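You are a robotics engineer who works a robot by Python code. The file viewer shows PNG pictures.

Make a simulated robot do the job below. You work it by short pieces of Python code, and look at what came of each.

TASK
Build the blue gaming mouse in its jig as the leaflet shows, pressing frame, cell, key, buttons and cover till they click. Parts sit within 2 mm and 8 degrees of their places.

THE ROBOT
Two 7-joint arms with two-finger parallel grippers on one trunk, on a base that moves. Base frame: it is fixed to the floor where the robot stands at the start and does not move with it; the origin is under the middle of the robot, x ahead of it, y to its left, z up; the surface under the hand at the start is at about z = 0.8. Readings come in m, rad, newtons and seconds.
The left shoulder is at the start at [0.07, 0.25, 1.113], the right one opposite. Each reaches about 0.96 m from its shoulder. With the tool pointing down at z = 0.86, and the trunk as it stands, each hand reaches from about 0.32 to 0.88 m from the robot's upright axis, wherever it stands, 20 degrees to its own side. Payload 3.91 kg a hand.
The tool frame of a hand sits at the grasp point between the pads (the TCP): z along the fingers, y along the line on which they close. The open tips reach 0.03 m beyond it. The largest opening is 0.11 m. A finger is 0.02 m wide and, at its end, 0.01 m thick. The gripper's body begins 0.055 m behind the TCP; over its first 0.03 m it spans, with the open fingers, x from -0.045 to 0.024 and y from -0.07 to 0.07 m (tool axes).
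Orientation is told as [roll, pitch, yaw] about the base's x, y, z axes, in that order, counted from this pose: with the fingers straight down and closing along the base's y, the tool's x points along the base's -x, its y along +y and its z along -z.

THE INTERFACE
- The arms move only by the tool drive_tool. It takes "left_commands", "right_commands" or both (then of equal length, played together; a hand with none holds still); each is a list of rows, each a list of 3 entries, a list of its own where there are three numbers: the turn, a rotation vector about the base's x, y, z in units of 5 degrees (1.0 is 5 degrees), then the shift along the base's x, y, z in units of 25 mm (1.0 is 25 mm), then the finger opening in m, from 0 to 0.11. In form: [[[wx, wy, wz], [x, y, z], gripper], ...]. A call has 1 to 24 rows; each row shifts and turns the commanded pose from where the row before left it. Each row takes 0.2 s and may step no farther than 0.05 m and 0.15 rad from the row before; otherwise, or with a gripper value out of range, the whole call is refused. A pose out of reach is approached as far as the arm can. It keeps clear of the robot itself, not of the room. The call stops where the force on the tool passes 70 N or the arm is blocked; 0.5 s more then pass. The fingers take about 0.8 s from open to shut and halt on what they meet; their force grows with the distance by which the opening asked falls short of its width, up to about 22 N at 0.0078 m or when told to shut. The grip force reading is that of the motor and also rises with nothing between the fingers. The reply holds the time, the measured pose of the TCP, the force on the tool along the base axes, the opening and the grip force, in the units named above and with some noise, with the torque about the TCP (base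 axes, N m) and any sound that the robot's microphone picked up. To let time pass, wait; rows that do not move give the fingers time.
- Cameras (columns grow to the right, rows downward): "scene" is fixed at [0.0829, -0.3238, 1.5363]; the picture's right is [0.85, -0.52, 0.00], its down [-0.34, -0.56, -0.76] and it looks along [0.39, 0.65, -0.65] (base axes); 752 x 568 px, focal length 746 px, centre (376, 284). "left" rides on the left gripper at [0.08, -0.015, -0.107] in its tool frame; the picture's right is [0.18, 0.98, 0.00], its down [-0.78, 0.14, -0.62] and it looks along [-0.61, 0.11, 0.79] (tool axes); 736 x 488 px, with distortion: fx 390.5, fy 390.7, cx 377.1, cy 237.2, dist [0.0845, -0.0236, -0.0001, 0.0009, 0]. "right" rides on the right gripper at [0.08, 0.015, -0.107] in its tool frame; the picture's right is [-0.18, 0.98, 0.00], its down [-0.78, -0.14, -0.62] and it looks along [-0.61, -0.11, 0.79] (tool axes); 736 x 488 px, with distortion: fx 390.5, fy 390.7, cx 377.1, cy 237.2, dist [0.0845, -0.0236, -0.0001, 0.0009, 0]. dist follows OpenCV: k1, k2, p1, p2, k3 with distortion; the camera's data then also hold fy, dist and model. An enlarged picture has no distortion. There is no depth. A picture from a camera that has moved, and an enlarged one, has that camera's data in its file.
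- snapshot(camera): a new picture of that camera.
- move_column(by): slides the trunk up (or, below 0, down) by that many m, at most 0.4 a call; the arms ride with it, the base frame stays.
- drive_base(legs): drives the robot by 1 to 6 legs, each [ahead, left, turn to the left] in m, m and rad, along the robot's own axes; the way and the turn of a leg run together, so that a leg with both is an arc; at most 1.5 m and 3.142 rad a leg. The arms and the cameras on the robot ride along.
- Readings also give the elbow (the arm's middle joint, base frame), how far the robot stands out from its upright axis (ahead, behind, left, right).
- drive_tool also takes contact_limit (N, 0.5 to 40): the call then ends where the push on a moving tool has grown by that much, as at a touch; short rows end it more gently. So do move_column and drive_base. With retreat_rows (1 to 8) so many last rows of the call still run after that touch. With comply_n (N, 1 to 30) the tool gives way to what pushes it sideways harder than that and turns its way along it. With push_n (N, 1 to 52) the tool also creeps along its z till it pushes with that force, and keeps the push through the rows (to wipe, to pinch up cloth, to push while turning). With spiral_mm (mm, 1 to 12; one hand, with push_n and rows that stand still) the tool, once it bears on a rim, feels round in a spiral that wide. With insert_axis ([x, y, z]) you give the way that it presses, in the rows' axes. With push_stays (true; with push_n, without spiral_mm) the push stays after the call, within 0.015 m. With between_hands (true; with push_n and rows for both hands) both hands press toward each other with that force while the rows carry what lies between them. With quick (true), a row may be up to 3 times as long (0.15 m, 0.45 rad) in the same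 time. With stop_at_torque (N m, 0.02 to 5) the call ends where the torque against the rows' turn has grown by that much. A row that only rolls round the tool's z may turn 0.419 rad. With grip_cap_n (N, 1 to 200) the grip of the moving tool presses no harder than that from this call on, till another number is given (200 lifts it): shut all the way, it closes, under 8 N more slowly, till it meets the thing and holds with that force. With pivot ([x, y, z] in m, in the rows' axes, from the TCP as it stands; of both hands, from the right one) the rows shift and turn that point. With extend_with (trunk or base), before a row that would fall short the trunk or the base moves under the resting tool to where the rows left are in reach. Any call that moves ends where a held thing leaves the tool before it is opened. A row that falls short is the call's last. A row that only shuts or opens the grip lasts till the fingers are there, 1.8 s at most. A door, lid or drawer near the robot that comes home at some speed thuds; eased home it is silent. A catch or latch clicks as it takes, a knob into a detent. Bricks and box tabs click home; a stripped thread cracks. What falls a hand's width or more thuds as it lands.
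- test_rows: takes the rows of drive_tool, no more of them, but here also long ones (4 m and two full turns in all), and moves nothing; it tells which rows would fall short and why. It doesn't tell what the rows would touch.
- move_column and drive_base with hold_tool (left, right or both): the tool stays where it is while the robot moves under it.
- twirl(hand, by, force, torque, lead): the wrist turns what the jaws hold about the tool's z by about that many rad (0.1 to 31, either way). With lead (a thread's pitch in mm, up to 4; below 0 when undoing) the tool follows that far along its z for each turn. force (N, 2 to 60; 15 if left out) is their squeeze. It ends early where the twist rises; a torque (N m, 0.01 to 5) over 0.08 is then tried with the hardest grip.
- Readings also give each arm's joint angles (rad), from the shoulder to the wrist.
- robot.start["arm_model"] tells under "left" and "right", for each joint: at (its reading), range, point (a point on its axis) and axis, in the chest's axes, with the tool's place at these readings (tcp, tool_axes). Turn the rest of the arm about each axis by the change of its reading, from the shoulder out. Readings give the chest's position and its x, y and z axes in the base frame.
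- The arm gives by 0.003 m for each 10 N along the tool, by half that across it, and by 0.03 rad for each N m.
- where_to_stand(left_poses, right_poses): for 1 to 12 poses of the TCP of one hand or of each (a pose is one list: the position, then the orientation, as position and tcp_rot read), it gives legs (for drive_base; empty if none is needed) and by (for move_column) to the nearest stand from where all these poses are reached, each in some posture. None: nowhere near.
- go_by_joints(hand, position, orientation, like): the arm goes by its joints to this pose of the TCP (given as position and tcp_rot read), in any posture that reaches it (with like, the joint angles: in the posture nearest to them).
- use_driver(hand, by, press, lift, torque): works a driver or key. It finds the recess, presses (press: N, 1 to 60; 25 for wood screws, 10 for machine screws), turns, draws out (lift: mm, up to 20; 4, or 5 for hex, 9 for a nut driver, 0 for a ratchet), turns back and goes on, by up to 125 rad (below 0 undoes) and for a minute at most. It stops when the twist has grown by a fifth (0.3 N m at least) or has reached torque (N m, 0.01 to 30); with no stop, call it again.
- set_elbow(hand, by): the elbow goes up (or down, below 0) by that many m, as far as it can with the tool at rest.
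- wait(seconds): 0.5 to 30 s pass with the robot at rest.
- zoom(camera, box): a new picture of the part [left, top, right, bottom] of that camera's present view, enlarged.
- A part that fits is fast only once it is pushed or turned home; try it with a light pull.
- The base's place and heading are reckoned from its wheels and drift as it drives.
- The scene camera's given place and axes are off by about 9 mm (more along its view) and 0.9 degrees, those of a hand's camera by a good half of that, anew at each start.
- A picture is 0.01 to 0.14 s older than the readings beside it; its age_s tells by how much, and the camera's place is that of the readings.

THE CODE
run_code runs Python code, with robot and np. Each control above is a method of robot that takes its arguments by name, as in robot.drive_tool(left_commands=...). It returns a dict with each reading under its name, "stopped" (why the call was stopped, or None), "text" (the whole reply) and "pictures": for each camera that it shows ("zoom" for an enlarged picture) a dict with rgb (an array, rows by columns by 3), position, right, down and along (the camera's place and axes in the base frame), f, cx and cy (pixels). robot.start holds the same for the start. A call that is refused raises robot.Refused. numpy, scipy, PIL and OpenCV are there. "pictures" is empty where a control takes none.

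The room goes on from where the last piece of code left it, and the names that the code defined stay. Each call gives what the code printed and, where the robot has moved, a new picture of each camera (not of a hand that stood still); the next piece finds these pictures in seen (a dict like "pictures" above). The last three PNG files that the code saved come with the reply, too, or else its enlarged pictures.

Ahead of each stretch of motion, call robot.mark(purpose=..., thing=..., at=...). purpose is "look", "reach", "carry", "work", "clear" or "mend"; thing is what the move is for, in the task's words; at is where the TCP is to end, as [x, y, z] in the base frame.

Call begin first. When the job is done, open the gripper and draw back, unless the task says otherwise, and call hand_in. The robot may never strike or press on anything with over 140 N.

Request:
begin()

```text
The code runs in /workdir/runs/start0.
clock: 0.0
left_position: [0.3124, 0.4863, 1.1463]
left_tcp_rot: [-0.003, 0.002, 0.0]
left_force: [-0.9, -0.9, 0.0]
left_torque: [-0.01, -0.02, 0.01]
left_gripper_width: 0.1099
left_grasp_force: 0.1
left_joint angles: [0.641, 2.157, -0.293, 2.147, 2.189, -1.646, 0.325]
left_elbow: [-0.0447, 0.5861, 1.2988]
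right_position: [0.4175, 0.0742, 1.0459]
right_tcp_rot: [-0.001, 0.001, 0.001]
right_force: [-0.1, 0.5, -0.5]
right_torque: [-0.03, 0.0, 0.01]
right_gripper_width: 0.1098
right_grasp_force: 0.0
right_joint angles: [1.66, 0.14, -1.323, 1.88, -1.405, 1.789, -1.372]
right_elbow: [0.4663, -0.285, 1.1516]
trunk travel left (down, up): [-0.548, 0.392]
robot x, y, heading: [0.0003, 0.0052, -0.002]
stands out: [0.536, 0.29, 0.672, 0.354]
chest position: [0.0021, 0.001, 1.1122]
chest axes: [[1.0, 0.0, -0.0025], [0.0, 1.0, -0.0018], [0.0025, 0.0018, 1.0]]
at 0 s; pictures: scene, right, left
```

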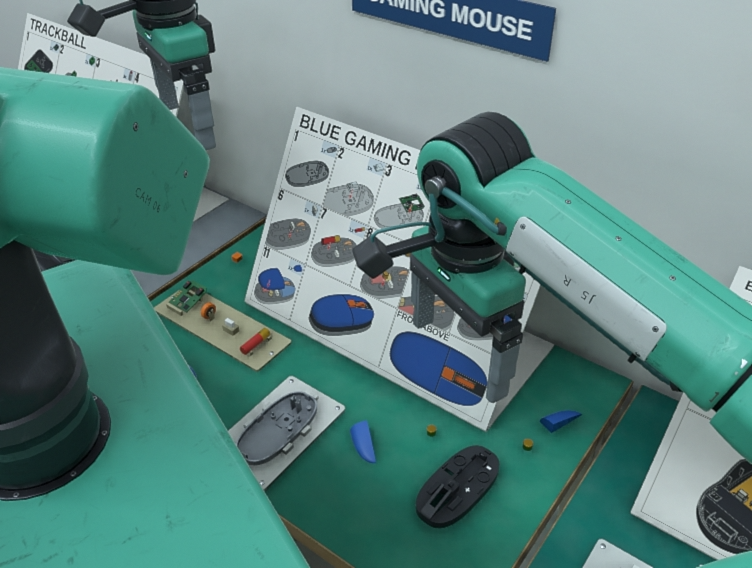

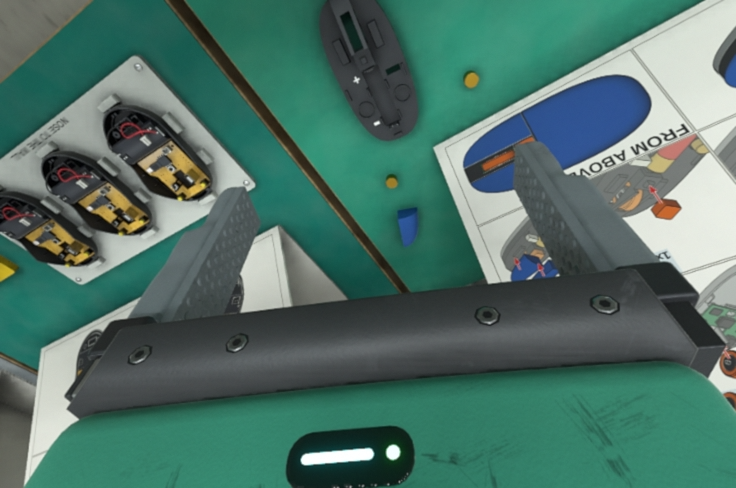

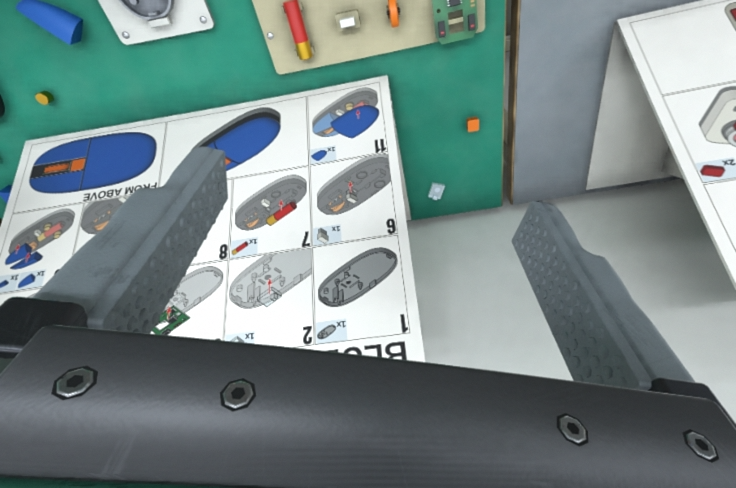

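```python
import os, json
from PIL import Image
print(os.getcwd())
print({k:(v if k not in('pictures','arm_model','text') else '...') for k,v in robot.start.items()})
print(robot.start['arm_model'])
for c,p in robot.start['pictures'].items():
    print(c,{k:v for k,v in p.items() if k!='rgb'})
def Z(cam,box,name=None,rot=0):
    r=robot.zoom(camera=cam,box=box)
    p=r['pictures']['zoom']
    if name:
        im=Image.fromarray(p['rgb'])
        if rot: im=im.rotate(rot,expand=True)
        im.save(name+'.png')
    return p
a=Z('scene',[240,100,440,250],'z1')
b=Z('scene',[240,190,440,340],'z2')
c=Z('scene',[340,260,560,430],'z3')
print({k:v for k,v in a.items() if k!='rgb'}, a['rgb'].shape)
```

```text
/workdir/runs/start0
{'stopped': None, 'text': '...', 'clock': 0.0, 'left_position': [0.3124, 0.4863, 1.1463], 'left_tcp_rot': [-0.003, 0.002, 0.0], 'left_force': [-0.9, -0.9, 0.0], 'left_torque': [-0.01, -0.02, 0.01], 'left_gripper_width': 0.1099, 'left_grasp_force': 0.1, 'left_joint angles': [0.641, 2.157, -0.293, 2.147, 2.189, -1.646, 0.325], 'left_elbow': [-0.0447, 0.5861, 1.2988], 'right_position': [0.4175, 0.0742, 1.0459], 'right_tcp_rot': [-0.001, 0.001, 0.001], 'right_force': [-0.1, 0.5, -0.5], 'right_torque': [-0.03, 0.0, 0.01], 'right_gripper_width': 0.1098, 'right_grasp_force': 0.0, 'right_joint angles': [1.66, 0.14, -1.323, 1.88, -1.405, 1.789, -1.372], 'right_elbow': [0.4663, -0.285, 1.1516], 'trunk travel left (down, up)': [-0.548, 0.392], 'robot x, y, heading': [0.0003, 0.0052, -0.002], 'stands out': [0.536, 0.29, 0.672, 0.354], 'chest position': [0.0021, 0.001, 1.1122], 'chest axes': [[1.0, 0.0, -0.0025], [0.0, 1.0, -0.0018], [0.0025, 0.0018, 1.0]], 'pictures': '...', 'arm_model': '...'}
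{'left': {'at': [0.64019, 2.15775, -0.29269, 2.14606, 2.18934, -1.64619, 0.3255], 'range': [[-1.15192, 2.96706], [-0.40143, 2.56563], [-2.56563, 2.56563], [0.03491, 2.51327], [-2.86234, 2.86234], [-2.00713, 2.00713], [-3.00197, 3.00197]], 'point': [[0.0672, 0.1724, 0.0008], [0.0672, 0.248, 0.001], [0.0273, 0.3478, 0.0543], [-0.0474, 0.5839, 0.1865], [0.0687, 0.5618, 0.2074], [0.3064, 0.4815, 0.2272], [0.3066, 0.4817, 0.1722]], 'axis': [[0.0, -1.0, -0.0018], [0.8004, -0.0011, 0.5994], [0.332, -0.8318, -0.4449], [0.2468, 0.5318, -0.8101], [-0.9445, 0.319, -0.0784], [-0.3197, -0.9475, -0.0037], [-0.0041, -0.0025, 1.0]], 'slides': [False, False, False, False, False, False, False], 'tcp': [0.3072, 0.482, 0.0372], 'tool_axes': [[-1.0, -0.0001, -0.0041], [-0.0001, 1.0, 0.0025], [0.0041, 0.0025, -1.0]]}, 'right': {'at': [1.65981, 0.13963, -1.32279, 1.87989, -1.40551, 1.78949, -1.37165], 'range': [[-1.15192, 2.96706], [-0.40143, 2.56563], [-2.56563, 2.56563], [0.03491, 2.51327], [-2.86234, 2.86234], [-2.00713, 2.00713], [-3.00197, 3.00197]], 'point': [[0.0672, -0.1764, 0.0002], [0.0672, -0.252, 0.0], [0.1855, -0.2688, 0.0109], [0.4639, -0.2886, 0.0414], [0.4604, -0.1721, 0.0706], [0.4118, 0.0685, 0.1256], [0.412, 0.0686, 0.0706]], 'axis': [[0.0, -1.0, -0.0018], [0.0915, 0.0018, -0.9958], [0.9861, -0.1393, 0.0904], [-0.1227, -0.2449, 0.9618], [-0.1934, 0.9564, 0.2189], [-0.9803, -0.1973, -0.0042], [0.0038, 0.0027, -1.0]], 'slides': [False, False, False, False, False, False, False], 'tcp': [0.4125, 0.069, -0.0644], 'tool_axes': [[-1.0, 0.0005, -0.0038], [0.0005, 1.0, 0.0027], [0.0038, 0.0027, -1.0]]}}
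scene {'position': array([ 0.0829, -0.3238,  1.5363]), 'right': array([ 0.8547, -0.5192,  0.    ]), 'down': array([-0.3379, -0.5562, -0.7593]), 'along': array([ 0.3942,  0.6489, -0.6507]), 'f': 745.7, 'cx': 376.0, 'cy': 284.0, 'age_s': 0.04}
right {'position': array([0.3382, 0.0872, 1.1531]), 'right': array([ 0.1787,  0.9839, -0.0021]), 'down': array([ 0.7762, -0.1396,  0.6147]), 'along': array([ 0.6046, -0.1115, -0.7887]), 'f': 390.5, 'cx': 377.1, 'cy': 237.2, 'fy': 390.7, 'dist': array([ 0.0845, -0.0236, -0.0001,  0.0009,  0.    ]), 'model': 'radial', 'age_s': 0.034}
left {'position': array([0.2319, 0.4728, 1.2542]), 'right': array([-0.1777,  0.9841,  0.    ]), 'down': array([0.7767, 0.1402, 0.6141]), 'along': array([ 0.6043,  0.1091, -0.7892]), 'f': 390.5, 'cx': 377.1, 'cy': 237.2, 'fy': 390.7, 'dist': array([ 0.0845, -0.0236, -0.0001,  0.0009,  0.    ]), 'model': 'radial', 'age_s': 0.044}
{'position': array([ 0.0829, -0.3238,  1.5363]), 'right': array([ 0.8547, -0.5192,  0.    ]), 'down': array([-0.3379, -0.5562, -0.7593]), 'along': array([ 0.3942,  0.6489, -0.6507]), 'f': 2804.0, 'cx': 511.4, 'cy': 693.8, 'age_s': 0.04} (568, 752, 3)
at 0 s; pictures: z1.png, z2.png, z3.png
```

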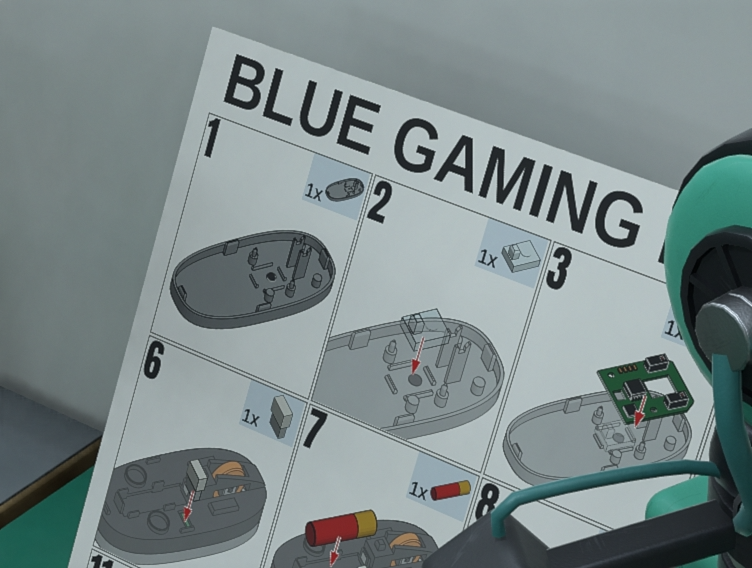

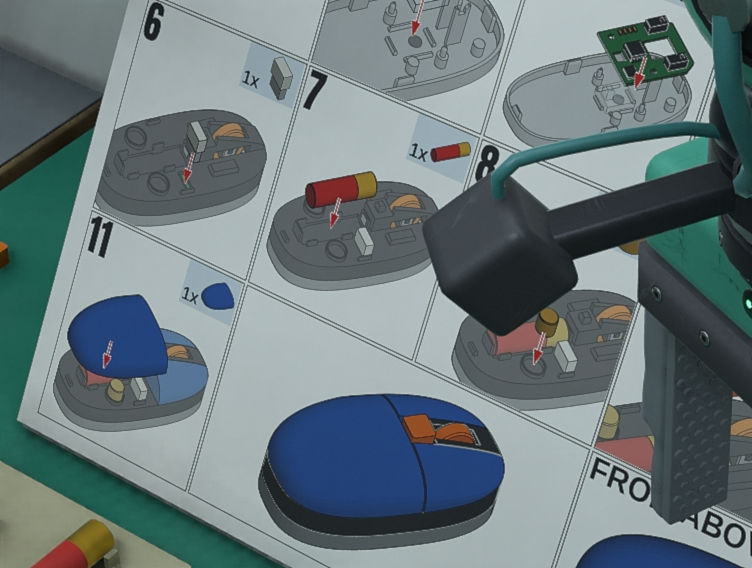

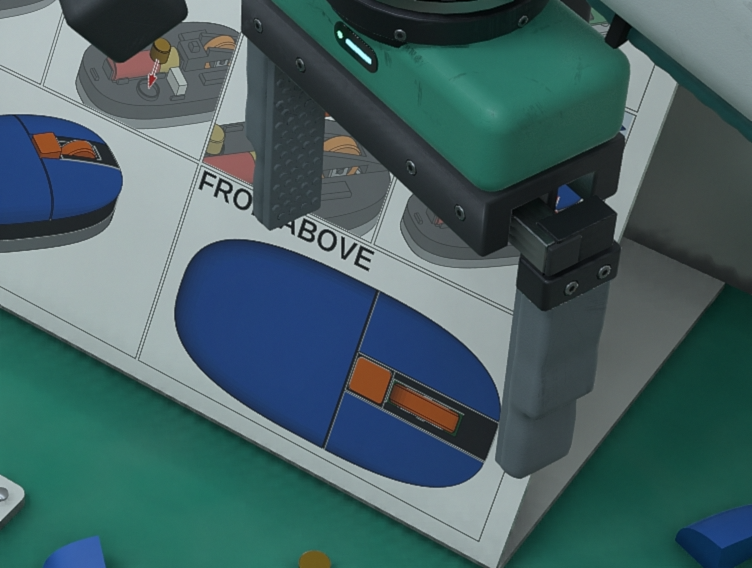

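```python
a=Z('left',[200,80,420,226],'z1',180)
b=Z('left',[0,140,220,330],'z2',180)
c=Z('right',[470,100,736,300],'z3',180)
```

```text
at 0 s; pictures: z1.png, z2.png, z3.png
```

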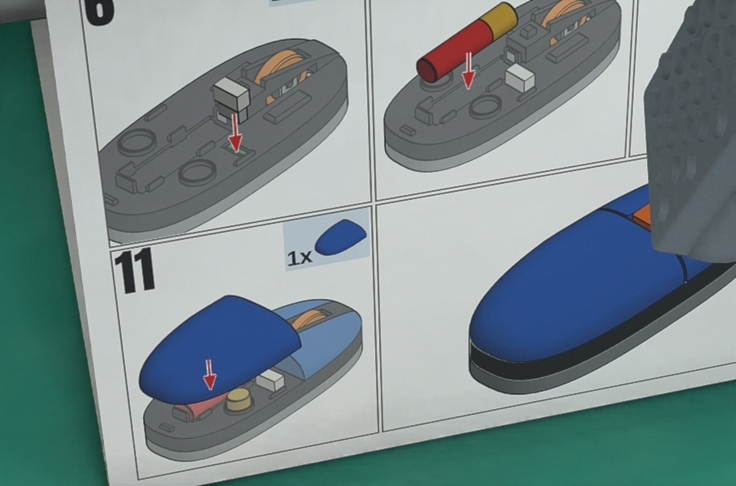

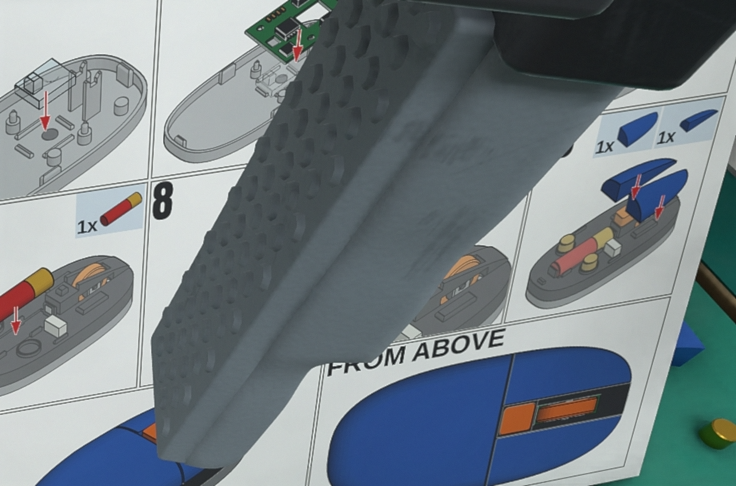

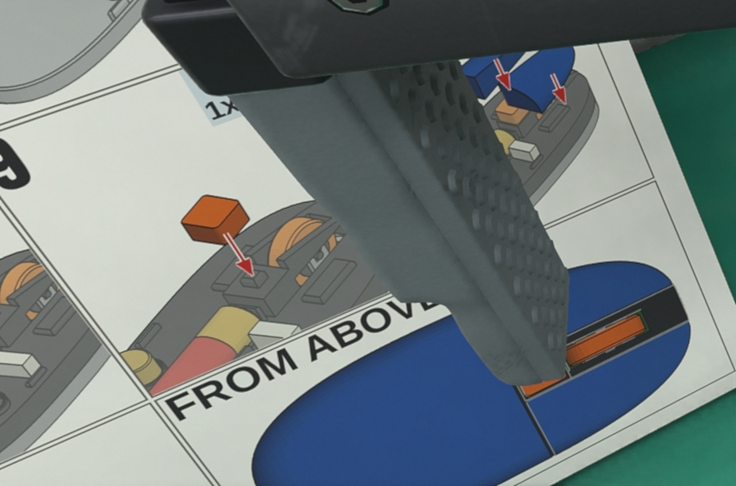

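```python
a=Z('scene',[150,245,310,375],'z1')
b=Z('scene',[220,365,380,495],'z2')
c=Z('scene',[400,390,600,540],'z3')
```

```text
at 0 s; pictures: z1.png, z2.png, z3.png
```

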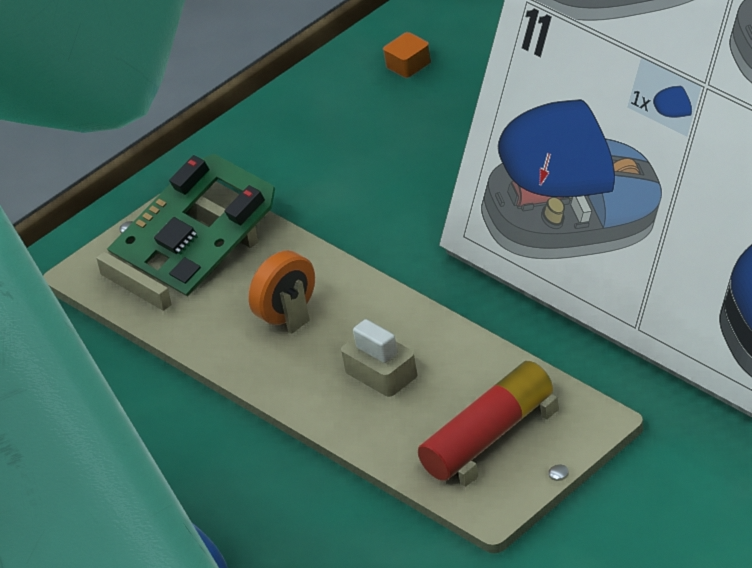

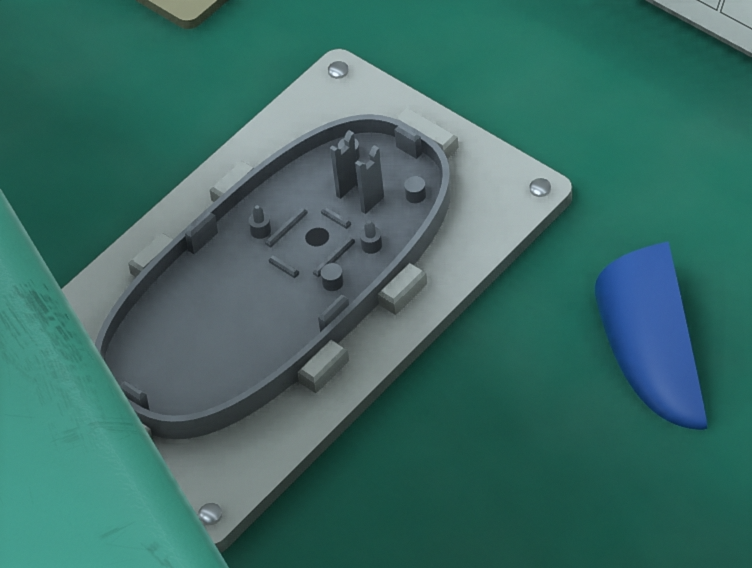

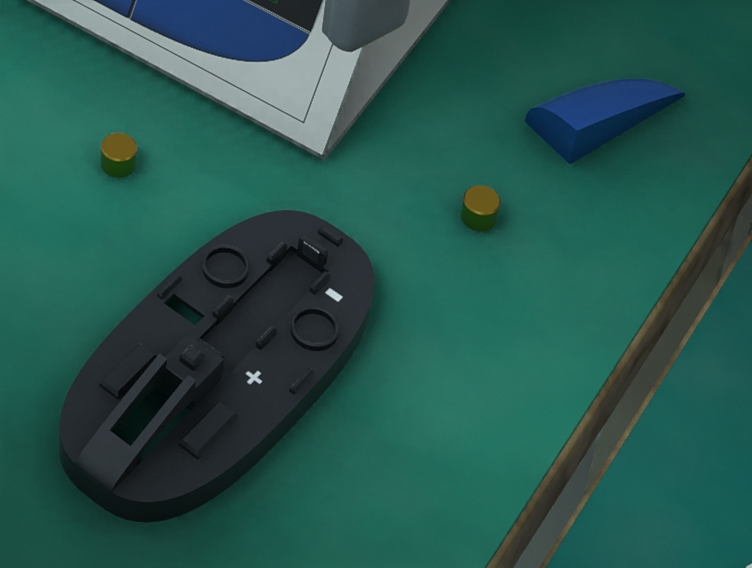

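```python
a=Z('left',[390,110,513,210],'z1')
b=Z('left',[250,0,500,100],'z2')
c=Z('left',[200,230,420,350],'z3',180)
```

```text
at 0 s; pictures: z1.png, z2.png, z3.png
```

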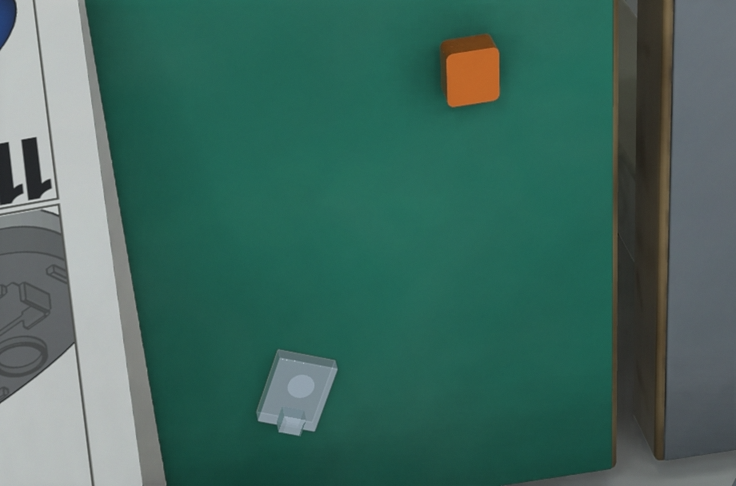

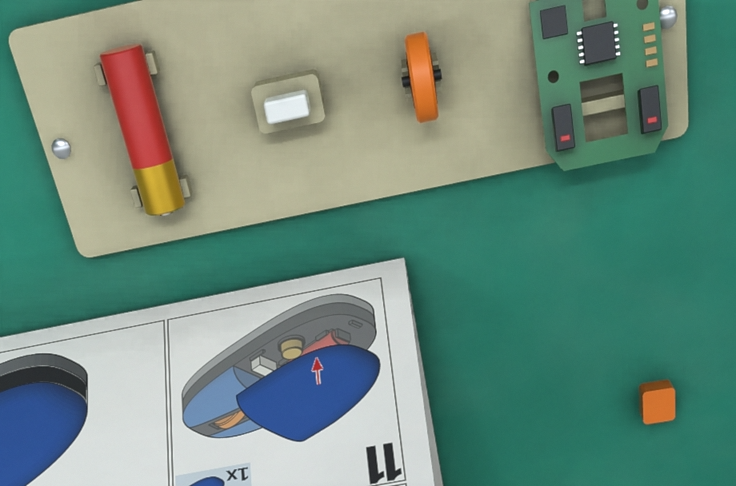

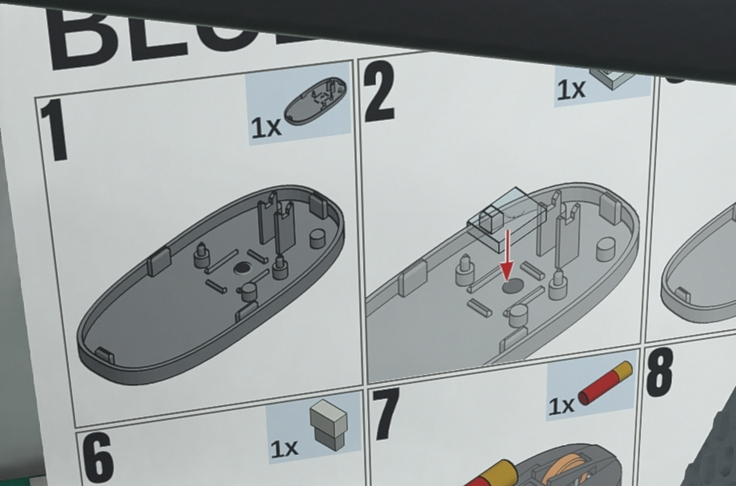

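```python
a=Z('scene',[320,145,420,220],'z1')
b=Z('scene',[360,165,460,240],'z2')
c=Z('right',[613,260,736,420],'z3',180)
```

```text
at 0 s; pictures: z1.png, z2.png, z3.png
```

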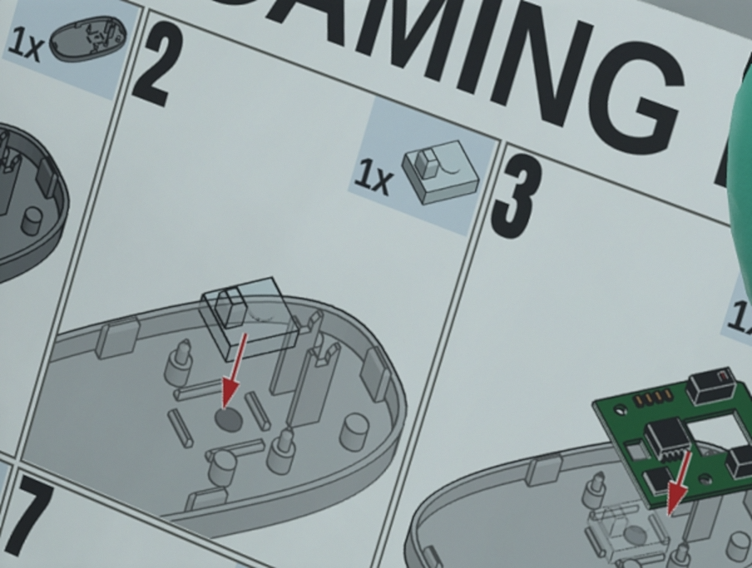

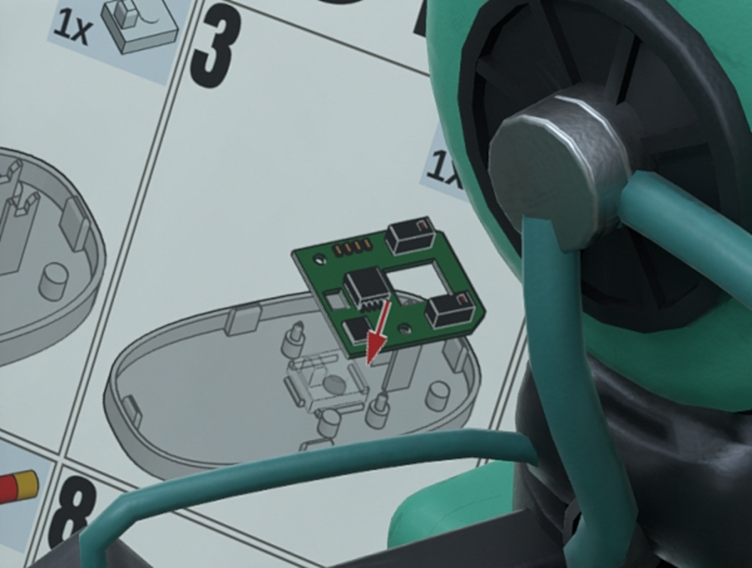

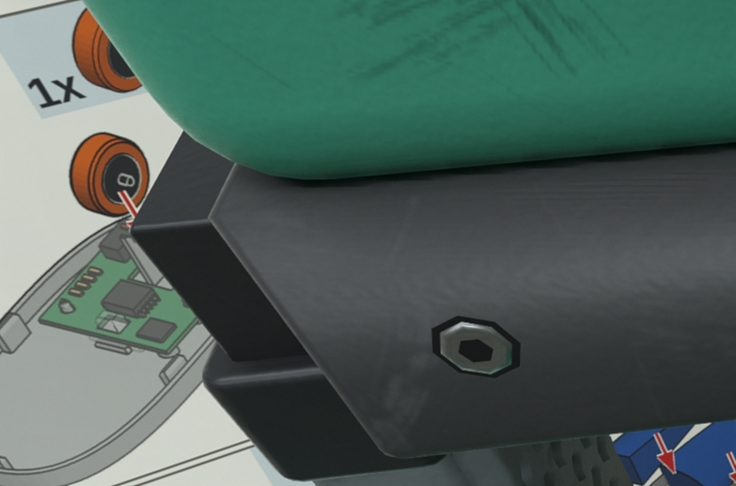

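```python
import cv2
from scipy.spatial.transform import Rotation as Rot
np.set_printoptions(precision=4,suppress=True,linewidth=150)
def ray(p,uv):
    u,v=uv
    if 'dist' in p and p['dist'] is not None:
        K=np.array([[p['f'],0,p['cx']],[0,p.get('fy',p['f']),p['cy']],[0,0,1.]])
        x,y=cv2.undistortPoints(np.array([[[u,v]]],float),K,np.array(p['dist'],float))[0,0]
    else:
        x,y=(u-p['cx'])/p['f'],(v-p['cy'])/p['f']
    d=x*np.array(p['right'])+y*np.array(p['down'])+np.array(p['along'])
    return np.array(p['position'],float),d/np.linalg.norm(d)
def onz(p,uv,z):
    o,d=ray(p,uv); return o+d*(z-o[2])/d[2]
def tri(*obs):
    A=np.zeros((3,3));b=np.zeros(3);R=[]
    for p,uv in obs:
        o,d=ray(p,uv);M=np.eye(3)-np.outer(d,d);A+=M;b+=M@o;R.append((o,M))
    X=np.linalg.solve(A,b)
    return X,[round(float(np.linalg.norm(M@(X-o))*1000),2) for o,M in R]
S=robot.start['pictures']['scene'];L=robot.start['pictures']['left'];R_=robot.start['pictures']['right']
print('key',tri((S,(236.5,255)),(L,(474,126))))
print('w1',tri((S,(431.5,429)),(L,(42,98))),tri((S,(431.5,429)),(R_,(472,80))),tri((L,(42,98)),(R_,(472,80))))
print('w2',tri((S,(528,443)),(R_,(392,183))))
print('leaf corner R',tri((S,(486,430)),(R_,(434,147)),(L,(25,141))))
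print('leaf corner L',tri((S,(245,301)),(L,(387,76))))
for n,uv in dict(jig1=(292,381),jig2=(338,408),jig3=(262,482),board=(187,297),wheel=(208,311),rx=(230,324),cell=(255,341),btn1=(363,441),btn2=(560,420),frame=(457,484),cover=(193,372),leafTL=(296,108),leafback=(555,345)).items():
    print(n,onz(S,uv,0.8))
for n,uv in dict(lens=(437,191),key=(474,126),matc=(503,206),matb=(412,220),cell=(297,28),wheel=(394,12),rx=(347,22)).items():
    print(n,onz(L,uv,0.8))
print('leaf 1 top left',tri((S,(295.5,130)),(L,(417,336))))
```

```text
key (array([0.3975, 0.6299, 0.7667]), [7.44, 7.44])
w1 (array([0.4473, 0.1382, 0.8034]), [3.94, 3.94]) (array([0.459 , 0.1531, 0.7772]), [3.15, 3.15]) (array([0.4479, 0.1453, 0.8149]), [1.72, 1.72])
w2 (array([0.5411, 0.065 , 0.7935]), [3.84, 3.84])
leaf corner R (array([0.5053, 0.106 , 0.8042]), [6.55, 5.3, 3.96])
leaf corner L (array([0.3582, 0.5085, 0.7729]), [4.93, 4.93])
jig1 [0.3324 0.3001 0.8   ]
jig2 [0.3619 0.2286 0.8   ]
jig3 [0.2331 0.1778 0.8   ]
board [0.2733 0.531  0.8   ]
wheel [0.2885 0.4858 0.8   ]
rx [0.3052 0.4437 0.8   ]
cell [0.3215 0.3937 0.8   ]
btn1 [0.3628 0.1675 0.8   ]
btn2 [0.59   0.0675 0.8   ]
frame [0.4245 0.0583 0.8   ]
cover [0.2267 0.383  0.8   ]
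leafTL [0.6799 0.9815 0.8   ]
leafback [0.6735 0.1707 0.8   ]
lens [0.4879 0.6009 0.8   ]
key [0.3935 0.6196 0.8   ]
matc [0.4955 0.6963 0.8   ]
matb [0.5403 0.579  0.8   ]
cell [0.3275 0.4067 0.8   ]
wheel [0.2959 0.5014 0.8   ]
rx [0.3128 0.4563 0.8   ]
leaf 1 top left (array([0.4883, 0.5523, 1.0243]), [17.18, 17.18])
at 0 s; pictures: none, as the robot has not moved
```

```python
import time
t=time.time()
for i in range(4):
    r=robot.snapshot(camera='left')
    p=r['pictures']['left']
    print(p['position'],p['right'],p['along'])
print(r['text'], [k for k in r])
print(time.time()-t)
def ZA(cam,box,name=None,n=3,rot=0,gain=None,up=1):
    ps=[robot.zoom(camera=cam,box=[float(b) for b in box])['pictures']['zoom'] for i in range(n)]
    p=dict(ps[0]); p['rgb']=np.mean([q['rgb'].astype(float) for q in ps],0).round().astype(np.uint8)
    for k in('position','right','down','along'): p[k]=np.mean([q[k] for q in ps],0)
    p['cam']=cam
    if name: show(p['rgb'],name,rot,gain,up)
    return p
def show(rgb,name,rot=0,gain=None,up=1):
    a=rgb
    if gain: a=(255*(a/255.)**gain).astype(np.uint8)
    im=Image.fromarray(a)
    if up!=1: im=im.resize((int(im.width*up),int(im.height*up)),Image.BICUBIC)
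    if rot: im=im.rotate(rot,expand=True)
    im.save(name+'.png')
sj=ZA('scene',[250,385,330,445],'z1',up=1.5)
print(sj['f'],sj['cx'],sj['cy'])
lj=ZA('left',[95,0,218,81],'z2')
l1=ZA('left',[225,245,315,312],'z3',rot=180,up=1.5)
print(time.time()-t)
```

```text
[0.2319 0.4728 1.2542] [-0.1777  0.9841  0.    ] [ 0.6043  0.1091 -0.7892]
[0.2319 0.4728 1.2542] [-0.1777  0.9841  0.    ] [ 0.6043  0.1091 -0.7892]
[0.2319 0.4728 1.2542] [-0.1777  0.9841  0.    ] [ 0.6043  0.1091 -0.7892]
[0.2319 0.4728 1.2542] [-0.1777  0.9841  0.    ] [ 0.6043  0.1091 -0.7892]
taken ['stopped', 'text', 'taken', 'pictures']
2.323065996170044
7009.9 1184.4 -947.4
7.141556262969971
at 0 s; pictures: z1.png, z2.png, z3.png
```

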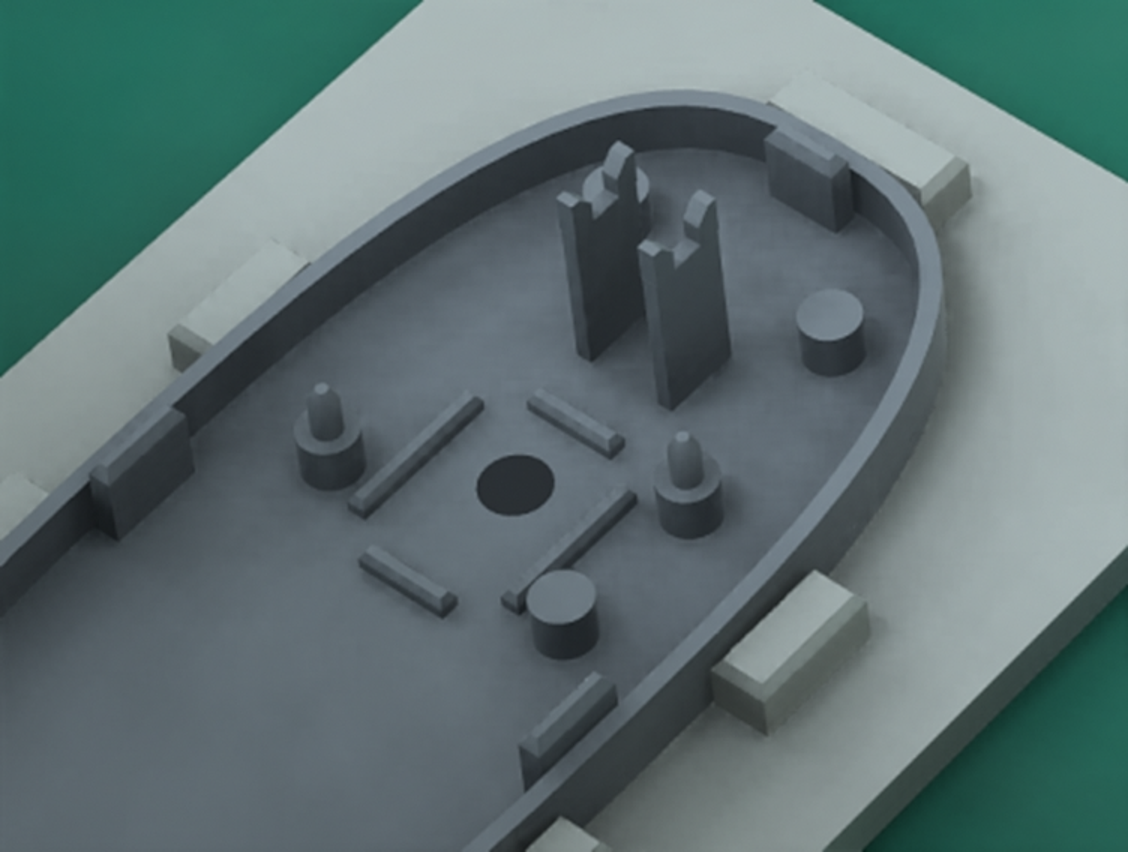

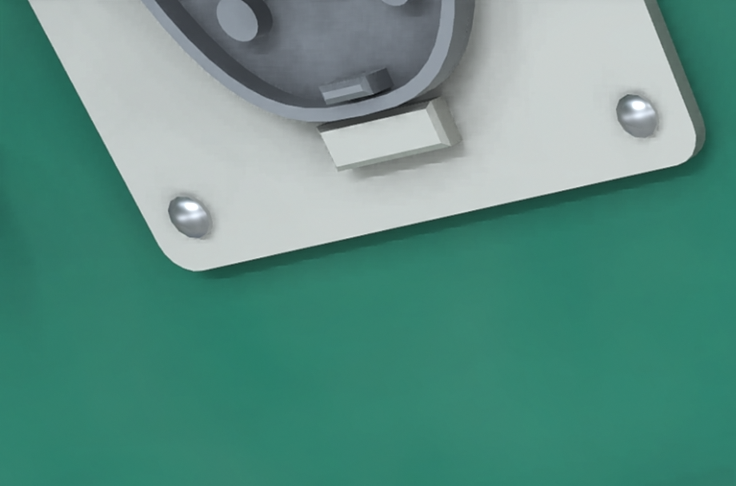

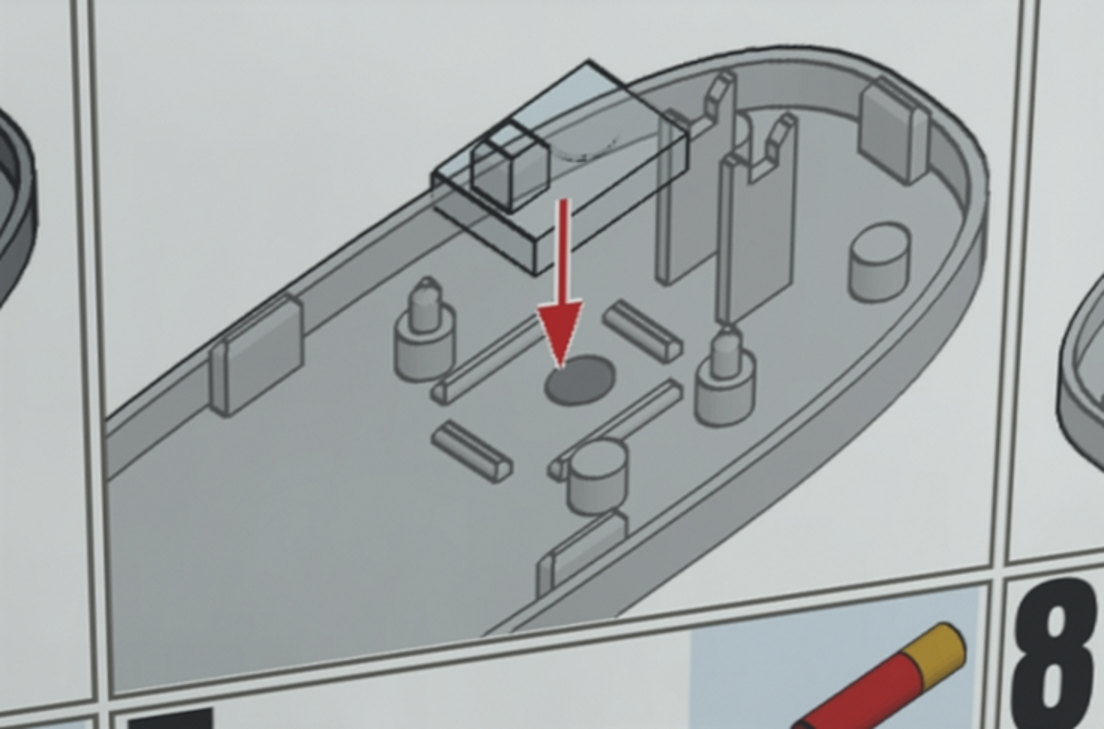

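```python
z0=0.80
def P15(u,v): return ((u+.5)/1.5-.5,(v+.5)/1.5-.5)
hole=onz(sj,P15(515,485),z0)
a=onz(sj,P15(366,517),z0);b=onz(sj,P15(484,408),z0)
a2=onz(sj,P15(520,611),z0);b2=onz(sj,P15(637,502),z0)
print(hole,np.degrees(np.arctan2(*(b-a)[[1,0]])),np.degrees(np.arctan2(*(b2-a2)[[1,0]])))
th=np.radians(21.5);U=np.array([np.cos(th),np.sin(th),0]);V=np.array([-np.sin(th),np.cos(th),0])
def loc(X): return np.round(np.array([(X-hole)@U,(X-hole)@V,X[2]-z0])*1000,1)
def height(p,foot,top,z):
    F=onz(p,foot,z);o,d=ray(p,top);t=((F-o)[:2]@d[:2])/(d[:2]@d[:2]);return o+t*d
for n,uv in dict(ribL1=(366,517),ribL2=(484,408),ribR1out=(520,611),ribR1in=(503,603),ribR2out=(637,502),ribF1=(528,409),ribF2=(612,458),ribB1out=(360,566),ribB2out=(445,617),ribB2in=(457,606),postL=(592,361),postL2=(579,353),postR=(672,409),postR2=(659,401),postR3=(731,355),pinL=(331,460),pinR=(690,510),bossR=(565,631),bossF=(833,347),tabF=(838,231),tabL=(118,536)).items():
    print(n,loc(onz(sj,P15(*uv),z0)))
print('pinL top',loc(height(sj,P15(331,460),P15(322,388),z0)),loc(height(sj,P15(331,460),P15(328,429),z0)))
print('bossR top',loc(height(sj,P15(565,631),P15(562,598),z0)))
print('post top',loc(height(sj,P15(672,409),P15(654,255),z0)))
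print('tab top',loc(height(sj,P15(118,536),P15(108,478),z0)))
ll=ZA('left',[407,171,467,211],'z1')
lk=ZA('left',[444,105,504,145],'z2')
```

```text
[0.2981 0.2463 0.8   ] 21.702326644225074 21.297109867346624
ribL1 [-10.6   8.1   0. ]
ribL2 [4.8 8.1 0. ]
ribR1out [-10.1  -9.9   0. ]
ribR1in [-10.4  -8.1   0. ]
ribR2out [ 5.1 -9.9  0. ]
ribF1 [7.1 4.9 0. ]
ribF2 [ 7.5 -4.8  0. ]
ribB1out [-15.    4.7   0. ]
ribB2out [-14.6  -5.1  -0. ]
ribB2in [-13.1  -5.1   0. ]
postL [14.7  4.1  0. ]
postL2 [14.6  5.6  0. ]
postR [14.9 -5.3  0. ]
postR2 [14.9 -3.8  0. ]
postR3 [22.7 -5.4  0. ]
pinL [-7.8 15.   0. ]
pinR [  7.3 -14.3   0. ]
bossR [ -9.4 -14.5  -0. ]
bossF [ 29.  -12.1   0. ]
tabF [39.5 -3.5 -0. ]
tabL [-25.5  24.1   0. ]
pinL top [-7.8 14.9  9.9] [-7.7 14.9  4.3]
bossR top [ -9.3 -14.5   4.5]
post top [14.8 -5.2 21. ]
tab top [-25.5  24.1   8. ]
at 0 s; pictures: z1.png, z2.png
```

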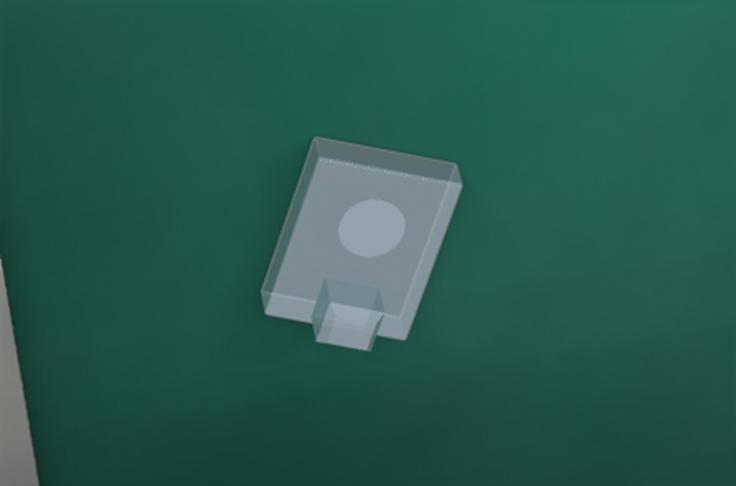

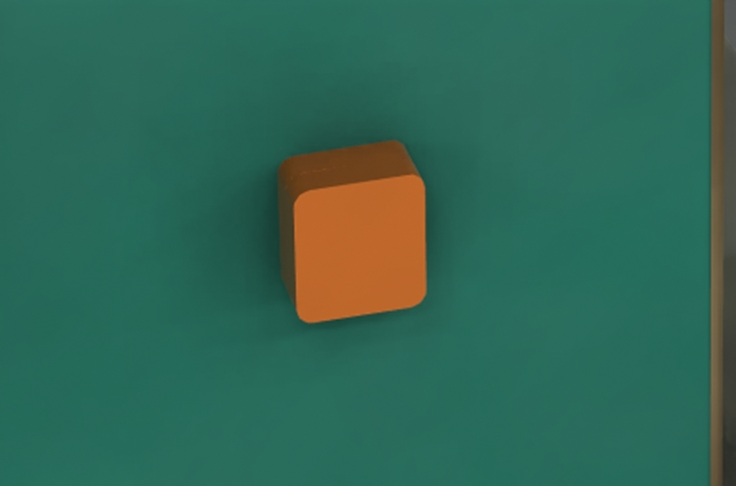

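```python
zt=0.793
c=[onz(ll,uv,zt) for uv in[(315,137),(457,163),(401,316),(261,292)]]
print(c,[np.linalg.norm(c[i]-c[i-1]) for i in range(4)],np.mean(c,0))
print('dir nose',np.degrees(np.arctan2(*(c[0]-c[3])[[1,0]])),np.degrees(np.arctan2(*(c[1]-c[2])[[1,0]])),np.degrees(np.arctan2(*(c[1]-c[0])[[1,0]])))
print(height(ll,(457,163),(462,184),zt)[2]-zt)
h=height(ll,(457,163),(462,184),zt)[2]
a=onz(ll,(325,279),h);b=onz(ll,(379,288),h);print(a,b,np.linalg.norm(a-b),height(ll,(379,288),(383,315),h)[2]-h)
c=[onz(lk,uv,zt+.009) for uv in[(294,193),(425,172),(427,304),(297,326)]]
print(c,[np.linalg.norm(c[i]-c[i-1]) for i in range(4)],np.degrees(np.arctan2(*(c[3]-c[0])[[1,0]])),height(lk,(350,147),(361,182),zt)[2]-zt)
f1=ZA('scene',[465,345,545,405],'z1',up=1.3)
f2=ZA('scene',[385,275,465,335],'z2',up=1.3)
f3=ZA('left',[130,130,290,236],'z3',up=1.3)
```

```text
[array([0.4798, 0.5933, 0.793 ]), array([0.4802, 0.6097, 0.793 ]), array([0.5005, 0.609 , 0.793 ]), array([0.5003, 0.5926, 0.793 ])] [np.float64(0.020527612116733044), np.float64(0.016397169268465482), np.float64(0.02039722412869055), np.float64(0.016479423983409736)] [0.4902 0.6012 0.793 ]
dir nose 177.93272595357024 178.1579343394296 88.62510755885653
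0.004528954695232623
[0.4947 0.598  0.7975] [0.4948 0.6043 0.7975] 0.0062672204761994085 0.005569373036323877
[array([0.3881, 0.6097, 0.802 ]), array([0.3839, 0.6216, 0.802 ]), array([0.3966, 0.6262, 0.802 ]), array([0.4011, 0.6143, 0.802 ])] [np.float64(0.013764461153451608), np.float64(0.012595140354413384), np.float64(0.0136043395550712), np.float64(0.012724870658932168)] 19.479858162764504 0.00831790560378265
at 0 s; pictures: z1.png, z2.png, z3.png
```

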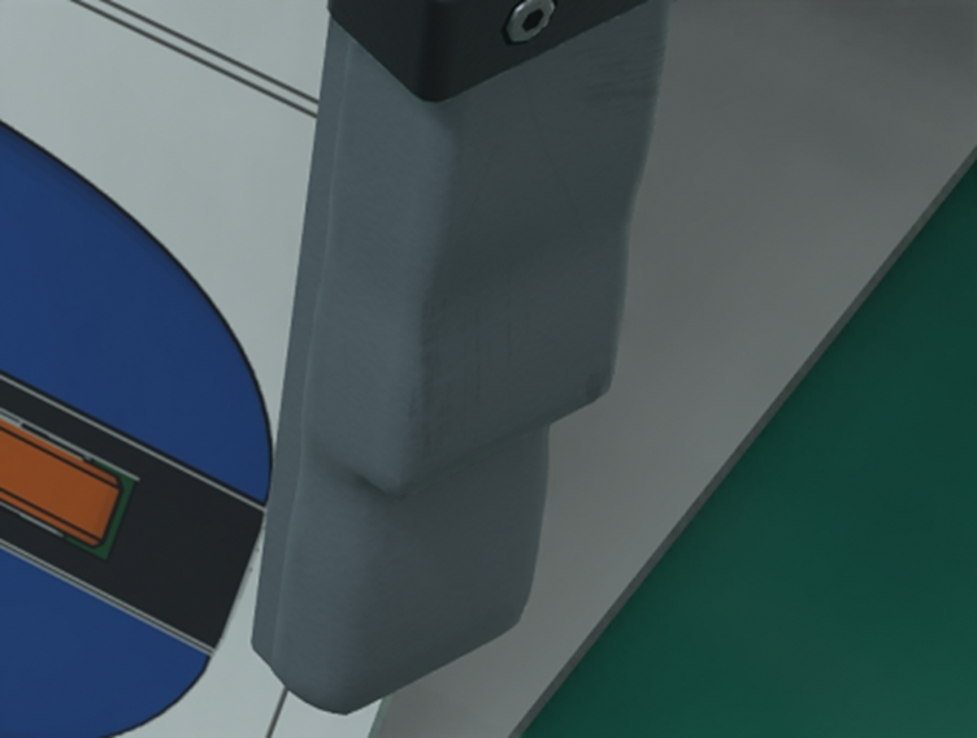

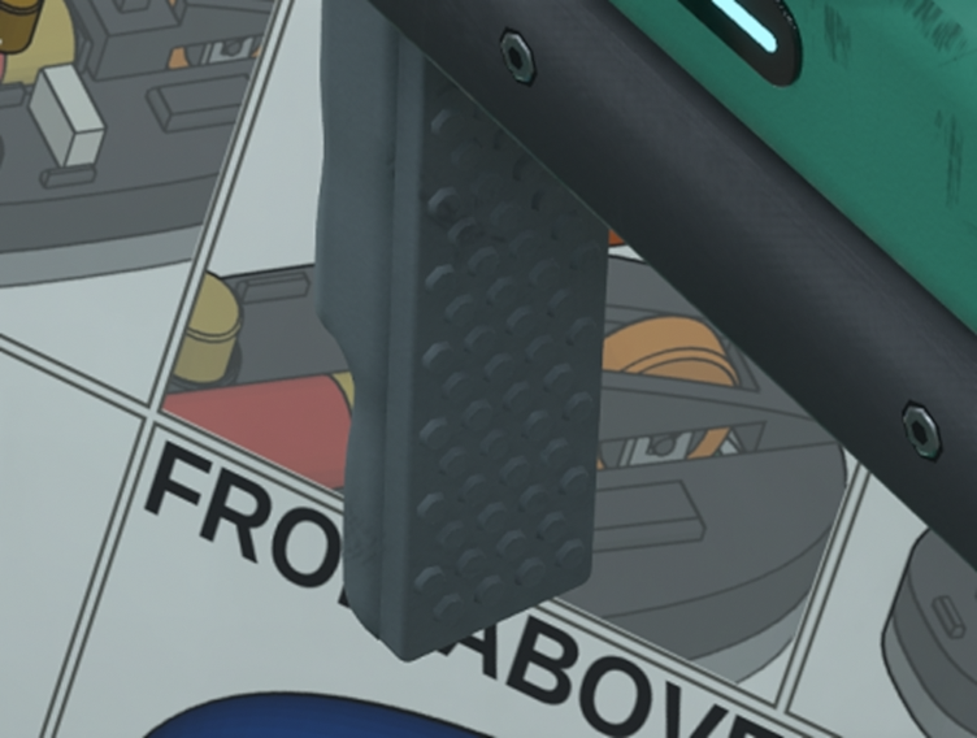

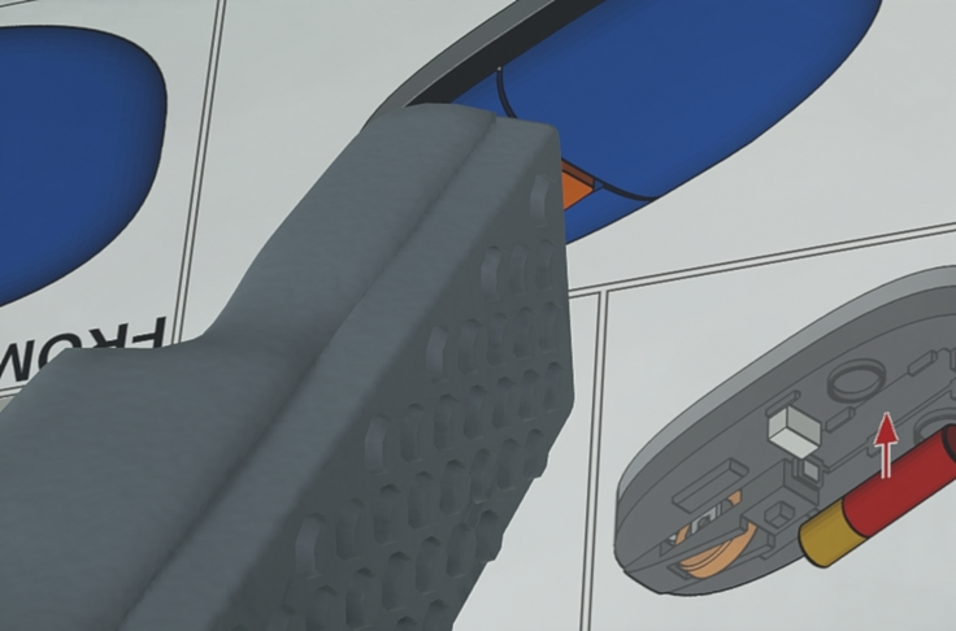

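```python
d=np.radians
lp=[[0.283,0.239,0.835,0,0,d(21.5)],[0.283,0.239,0.835,0,0,d(-68.5)],[0.283,0.239,0.835,0,0,d(111.5)],[0.2,0.35,0.83,0,0,d(21.5)],[0.273,0.53,0.835,0,0,d(21.5)],[0.475,0.6,0.82,0,d(-40),0],[0.283,0.239,0.93,0,0,d(21.5)],[0.2,0.35,0.92,0,0,d(21.5)]]
rp=[[0.283,0.239,0.835,0,0,d(21.5)],[0.42,0.06,0.83,0,0,d(195-360)],[0.59,0.07,0.83,0,0,0],[0.283,0.239,0.835,0,0,d(111.5)]]
for p in lp: print(p, robot.where_to_stand(left_poses=[p])['text'])
for p in rp: print(p, robot.where_to_stand(right_poses=[p])['text'])
print(robot.where_to_stand(left_poses=lp,right_poses=rp))
def proj(p,X):
    X=np.atleast_2d(X)-np.array(p['position']);x=X@p['right']/(X@p['along']);y=X@p['down']/(X@p['along'])
    if p.get('dist') is not None:
        k1,k2,p1,p2,k3=p['dist'];r2=x*x+y*y;s=1+k1*r2+k2*r2*r2
        x,y=x*s+2*p1*x*y+p2*(r2+2*x*x),y*s+p1*(r2+2*y*y)+2*p2*x*y
    return np.c_[p['f']*x+p['cx'],p.get('fy',p['f'])*y+p['cy']]
def onplane(p,uv,X0,n):
    o,dd=ray(p,uv);return o+dd*((np.array(X0)-o)@n)/(dd@n)
BL=onz(S,(245,301),.795);BR=onz(S,(486,430),.795);print(BL,BR,np.degrees(np.arctan2(*(BL-BR)[[1,0]])))
TL=onplane(S,(296,108),BL,V);print('TL',TL,(TL-BL)@U)
for n,uv in dict(back=(555,345),tablecorner=(633,381),front=(283,517),front2=(350,567)).items():
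    X=onz(S,uv,.795);print(n,X,X@U,X@V)
print(BL@U,BL@V)
g=ZA('scene',[340,200,580,410],'z1',up=1.5)
g2=ZA('scene',[50,0,250,160],'z2',up=1.3)
g3=ZA('scene',[530,290,720,420],'z3',up=1.3)
```

```text
[0.283, 0.239, 0.835, 0, 0, np.float64(0.3752457891787809)] legs: []
by: 0.1
[0.283, 0.239, 0.835, 0, 0, np.float64(-1.1955505376161157)] legs: []
by: 0.1
[0.283, 0.239, 0.835, 0, 0, np.float64(1.9460421159736774)] legs: []
by: 0.1
[0.2, 0.35, 0.83, 0, 0, np.float64(0.3752457891787809)] legs: []
by: 0.2
[0.273, 0.53, 0.835, 0, 0, np.float64(0.3752457891787809)] legs: []
by: 0.0
[0.475, 0.6, 0.82, 0, np.float64(-0.6981317007977318), 0] legs: []
by: 0.0
[0.283, 0.239, 0.93, 0, 0, np.float64(0.3752457891787809)] legs: [[-0.075, 0.0, 0.0]]
by: 0.0
[0.2, 0.35, 0.92, 0, 0, np.float64(0.3752457891787809)] legs: [[0.0, -0.15, 0.0]]
by: 0.0
[0.283, 0.239, 0.835, 0, 0, np.float64(0.3752457891787809)] legs: []
by: 0.0
[0.42, 0.06, 0.83, 0, 0, np.float64(-2.8797932657906435)] legs: []
by: 0.0
[0.59, 0.07, 0.83, 0, 0, 0] legs: []
by: 0.0
[0.283, 0.239, 0.835, 0, 0, np.float64(1.9460421159736774)] legs: []
by: 0.0
{'stopped': None, 'text': 'legs: [[0.0, 0.0, 0.262]]\nby: 0.2', 'legs': [[0.0, 0.0, 0.262]], 'by': 0.2, 'pictures': {}}
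[0.3452 0.4834 0.795 ] [0.504 0.106 0.795] 112.82275128614498
TL [0.4755 0.5348 1.052 ] 0.1401169909489974
back [0.6775 0.1741 0.795 ] 0.6941421769997762 -0.08630388075234838
tablecorner [0.7207 0.0695 0.795 ] 0.696000675576307 -0.19948833170959274
front [0.2349 0.1269 0.795 ] 0.2650310973500949 0.03199369457141251
front2 [0.2694 0.0362 0.795 ] 0.2638858327360176 -0.06505935701873045
0.49834163644943125 0.323291719809671
at 0 s; pictures: scene, z1.png, z2.png, z3.png
```

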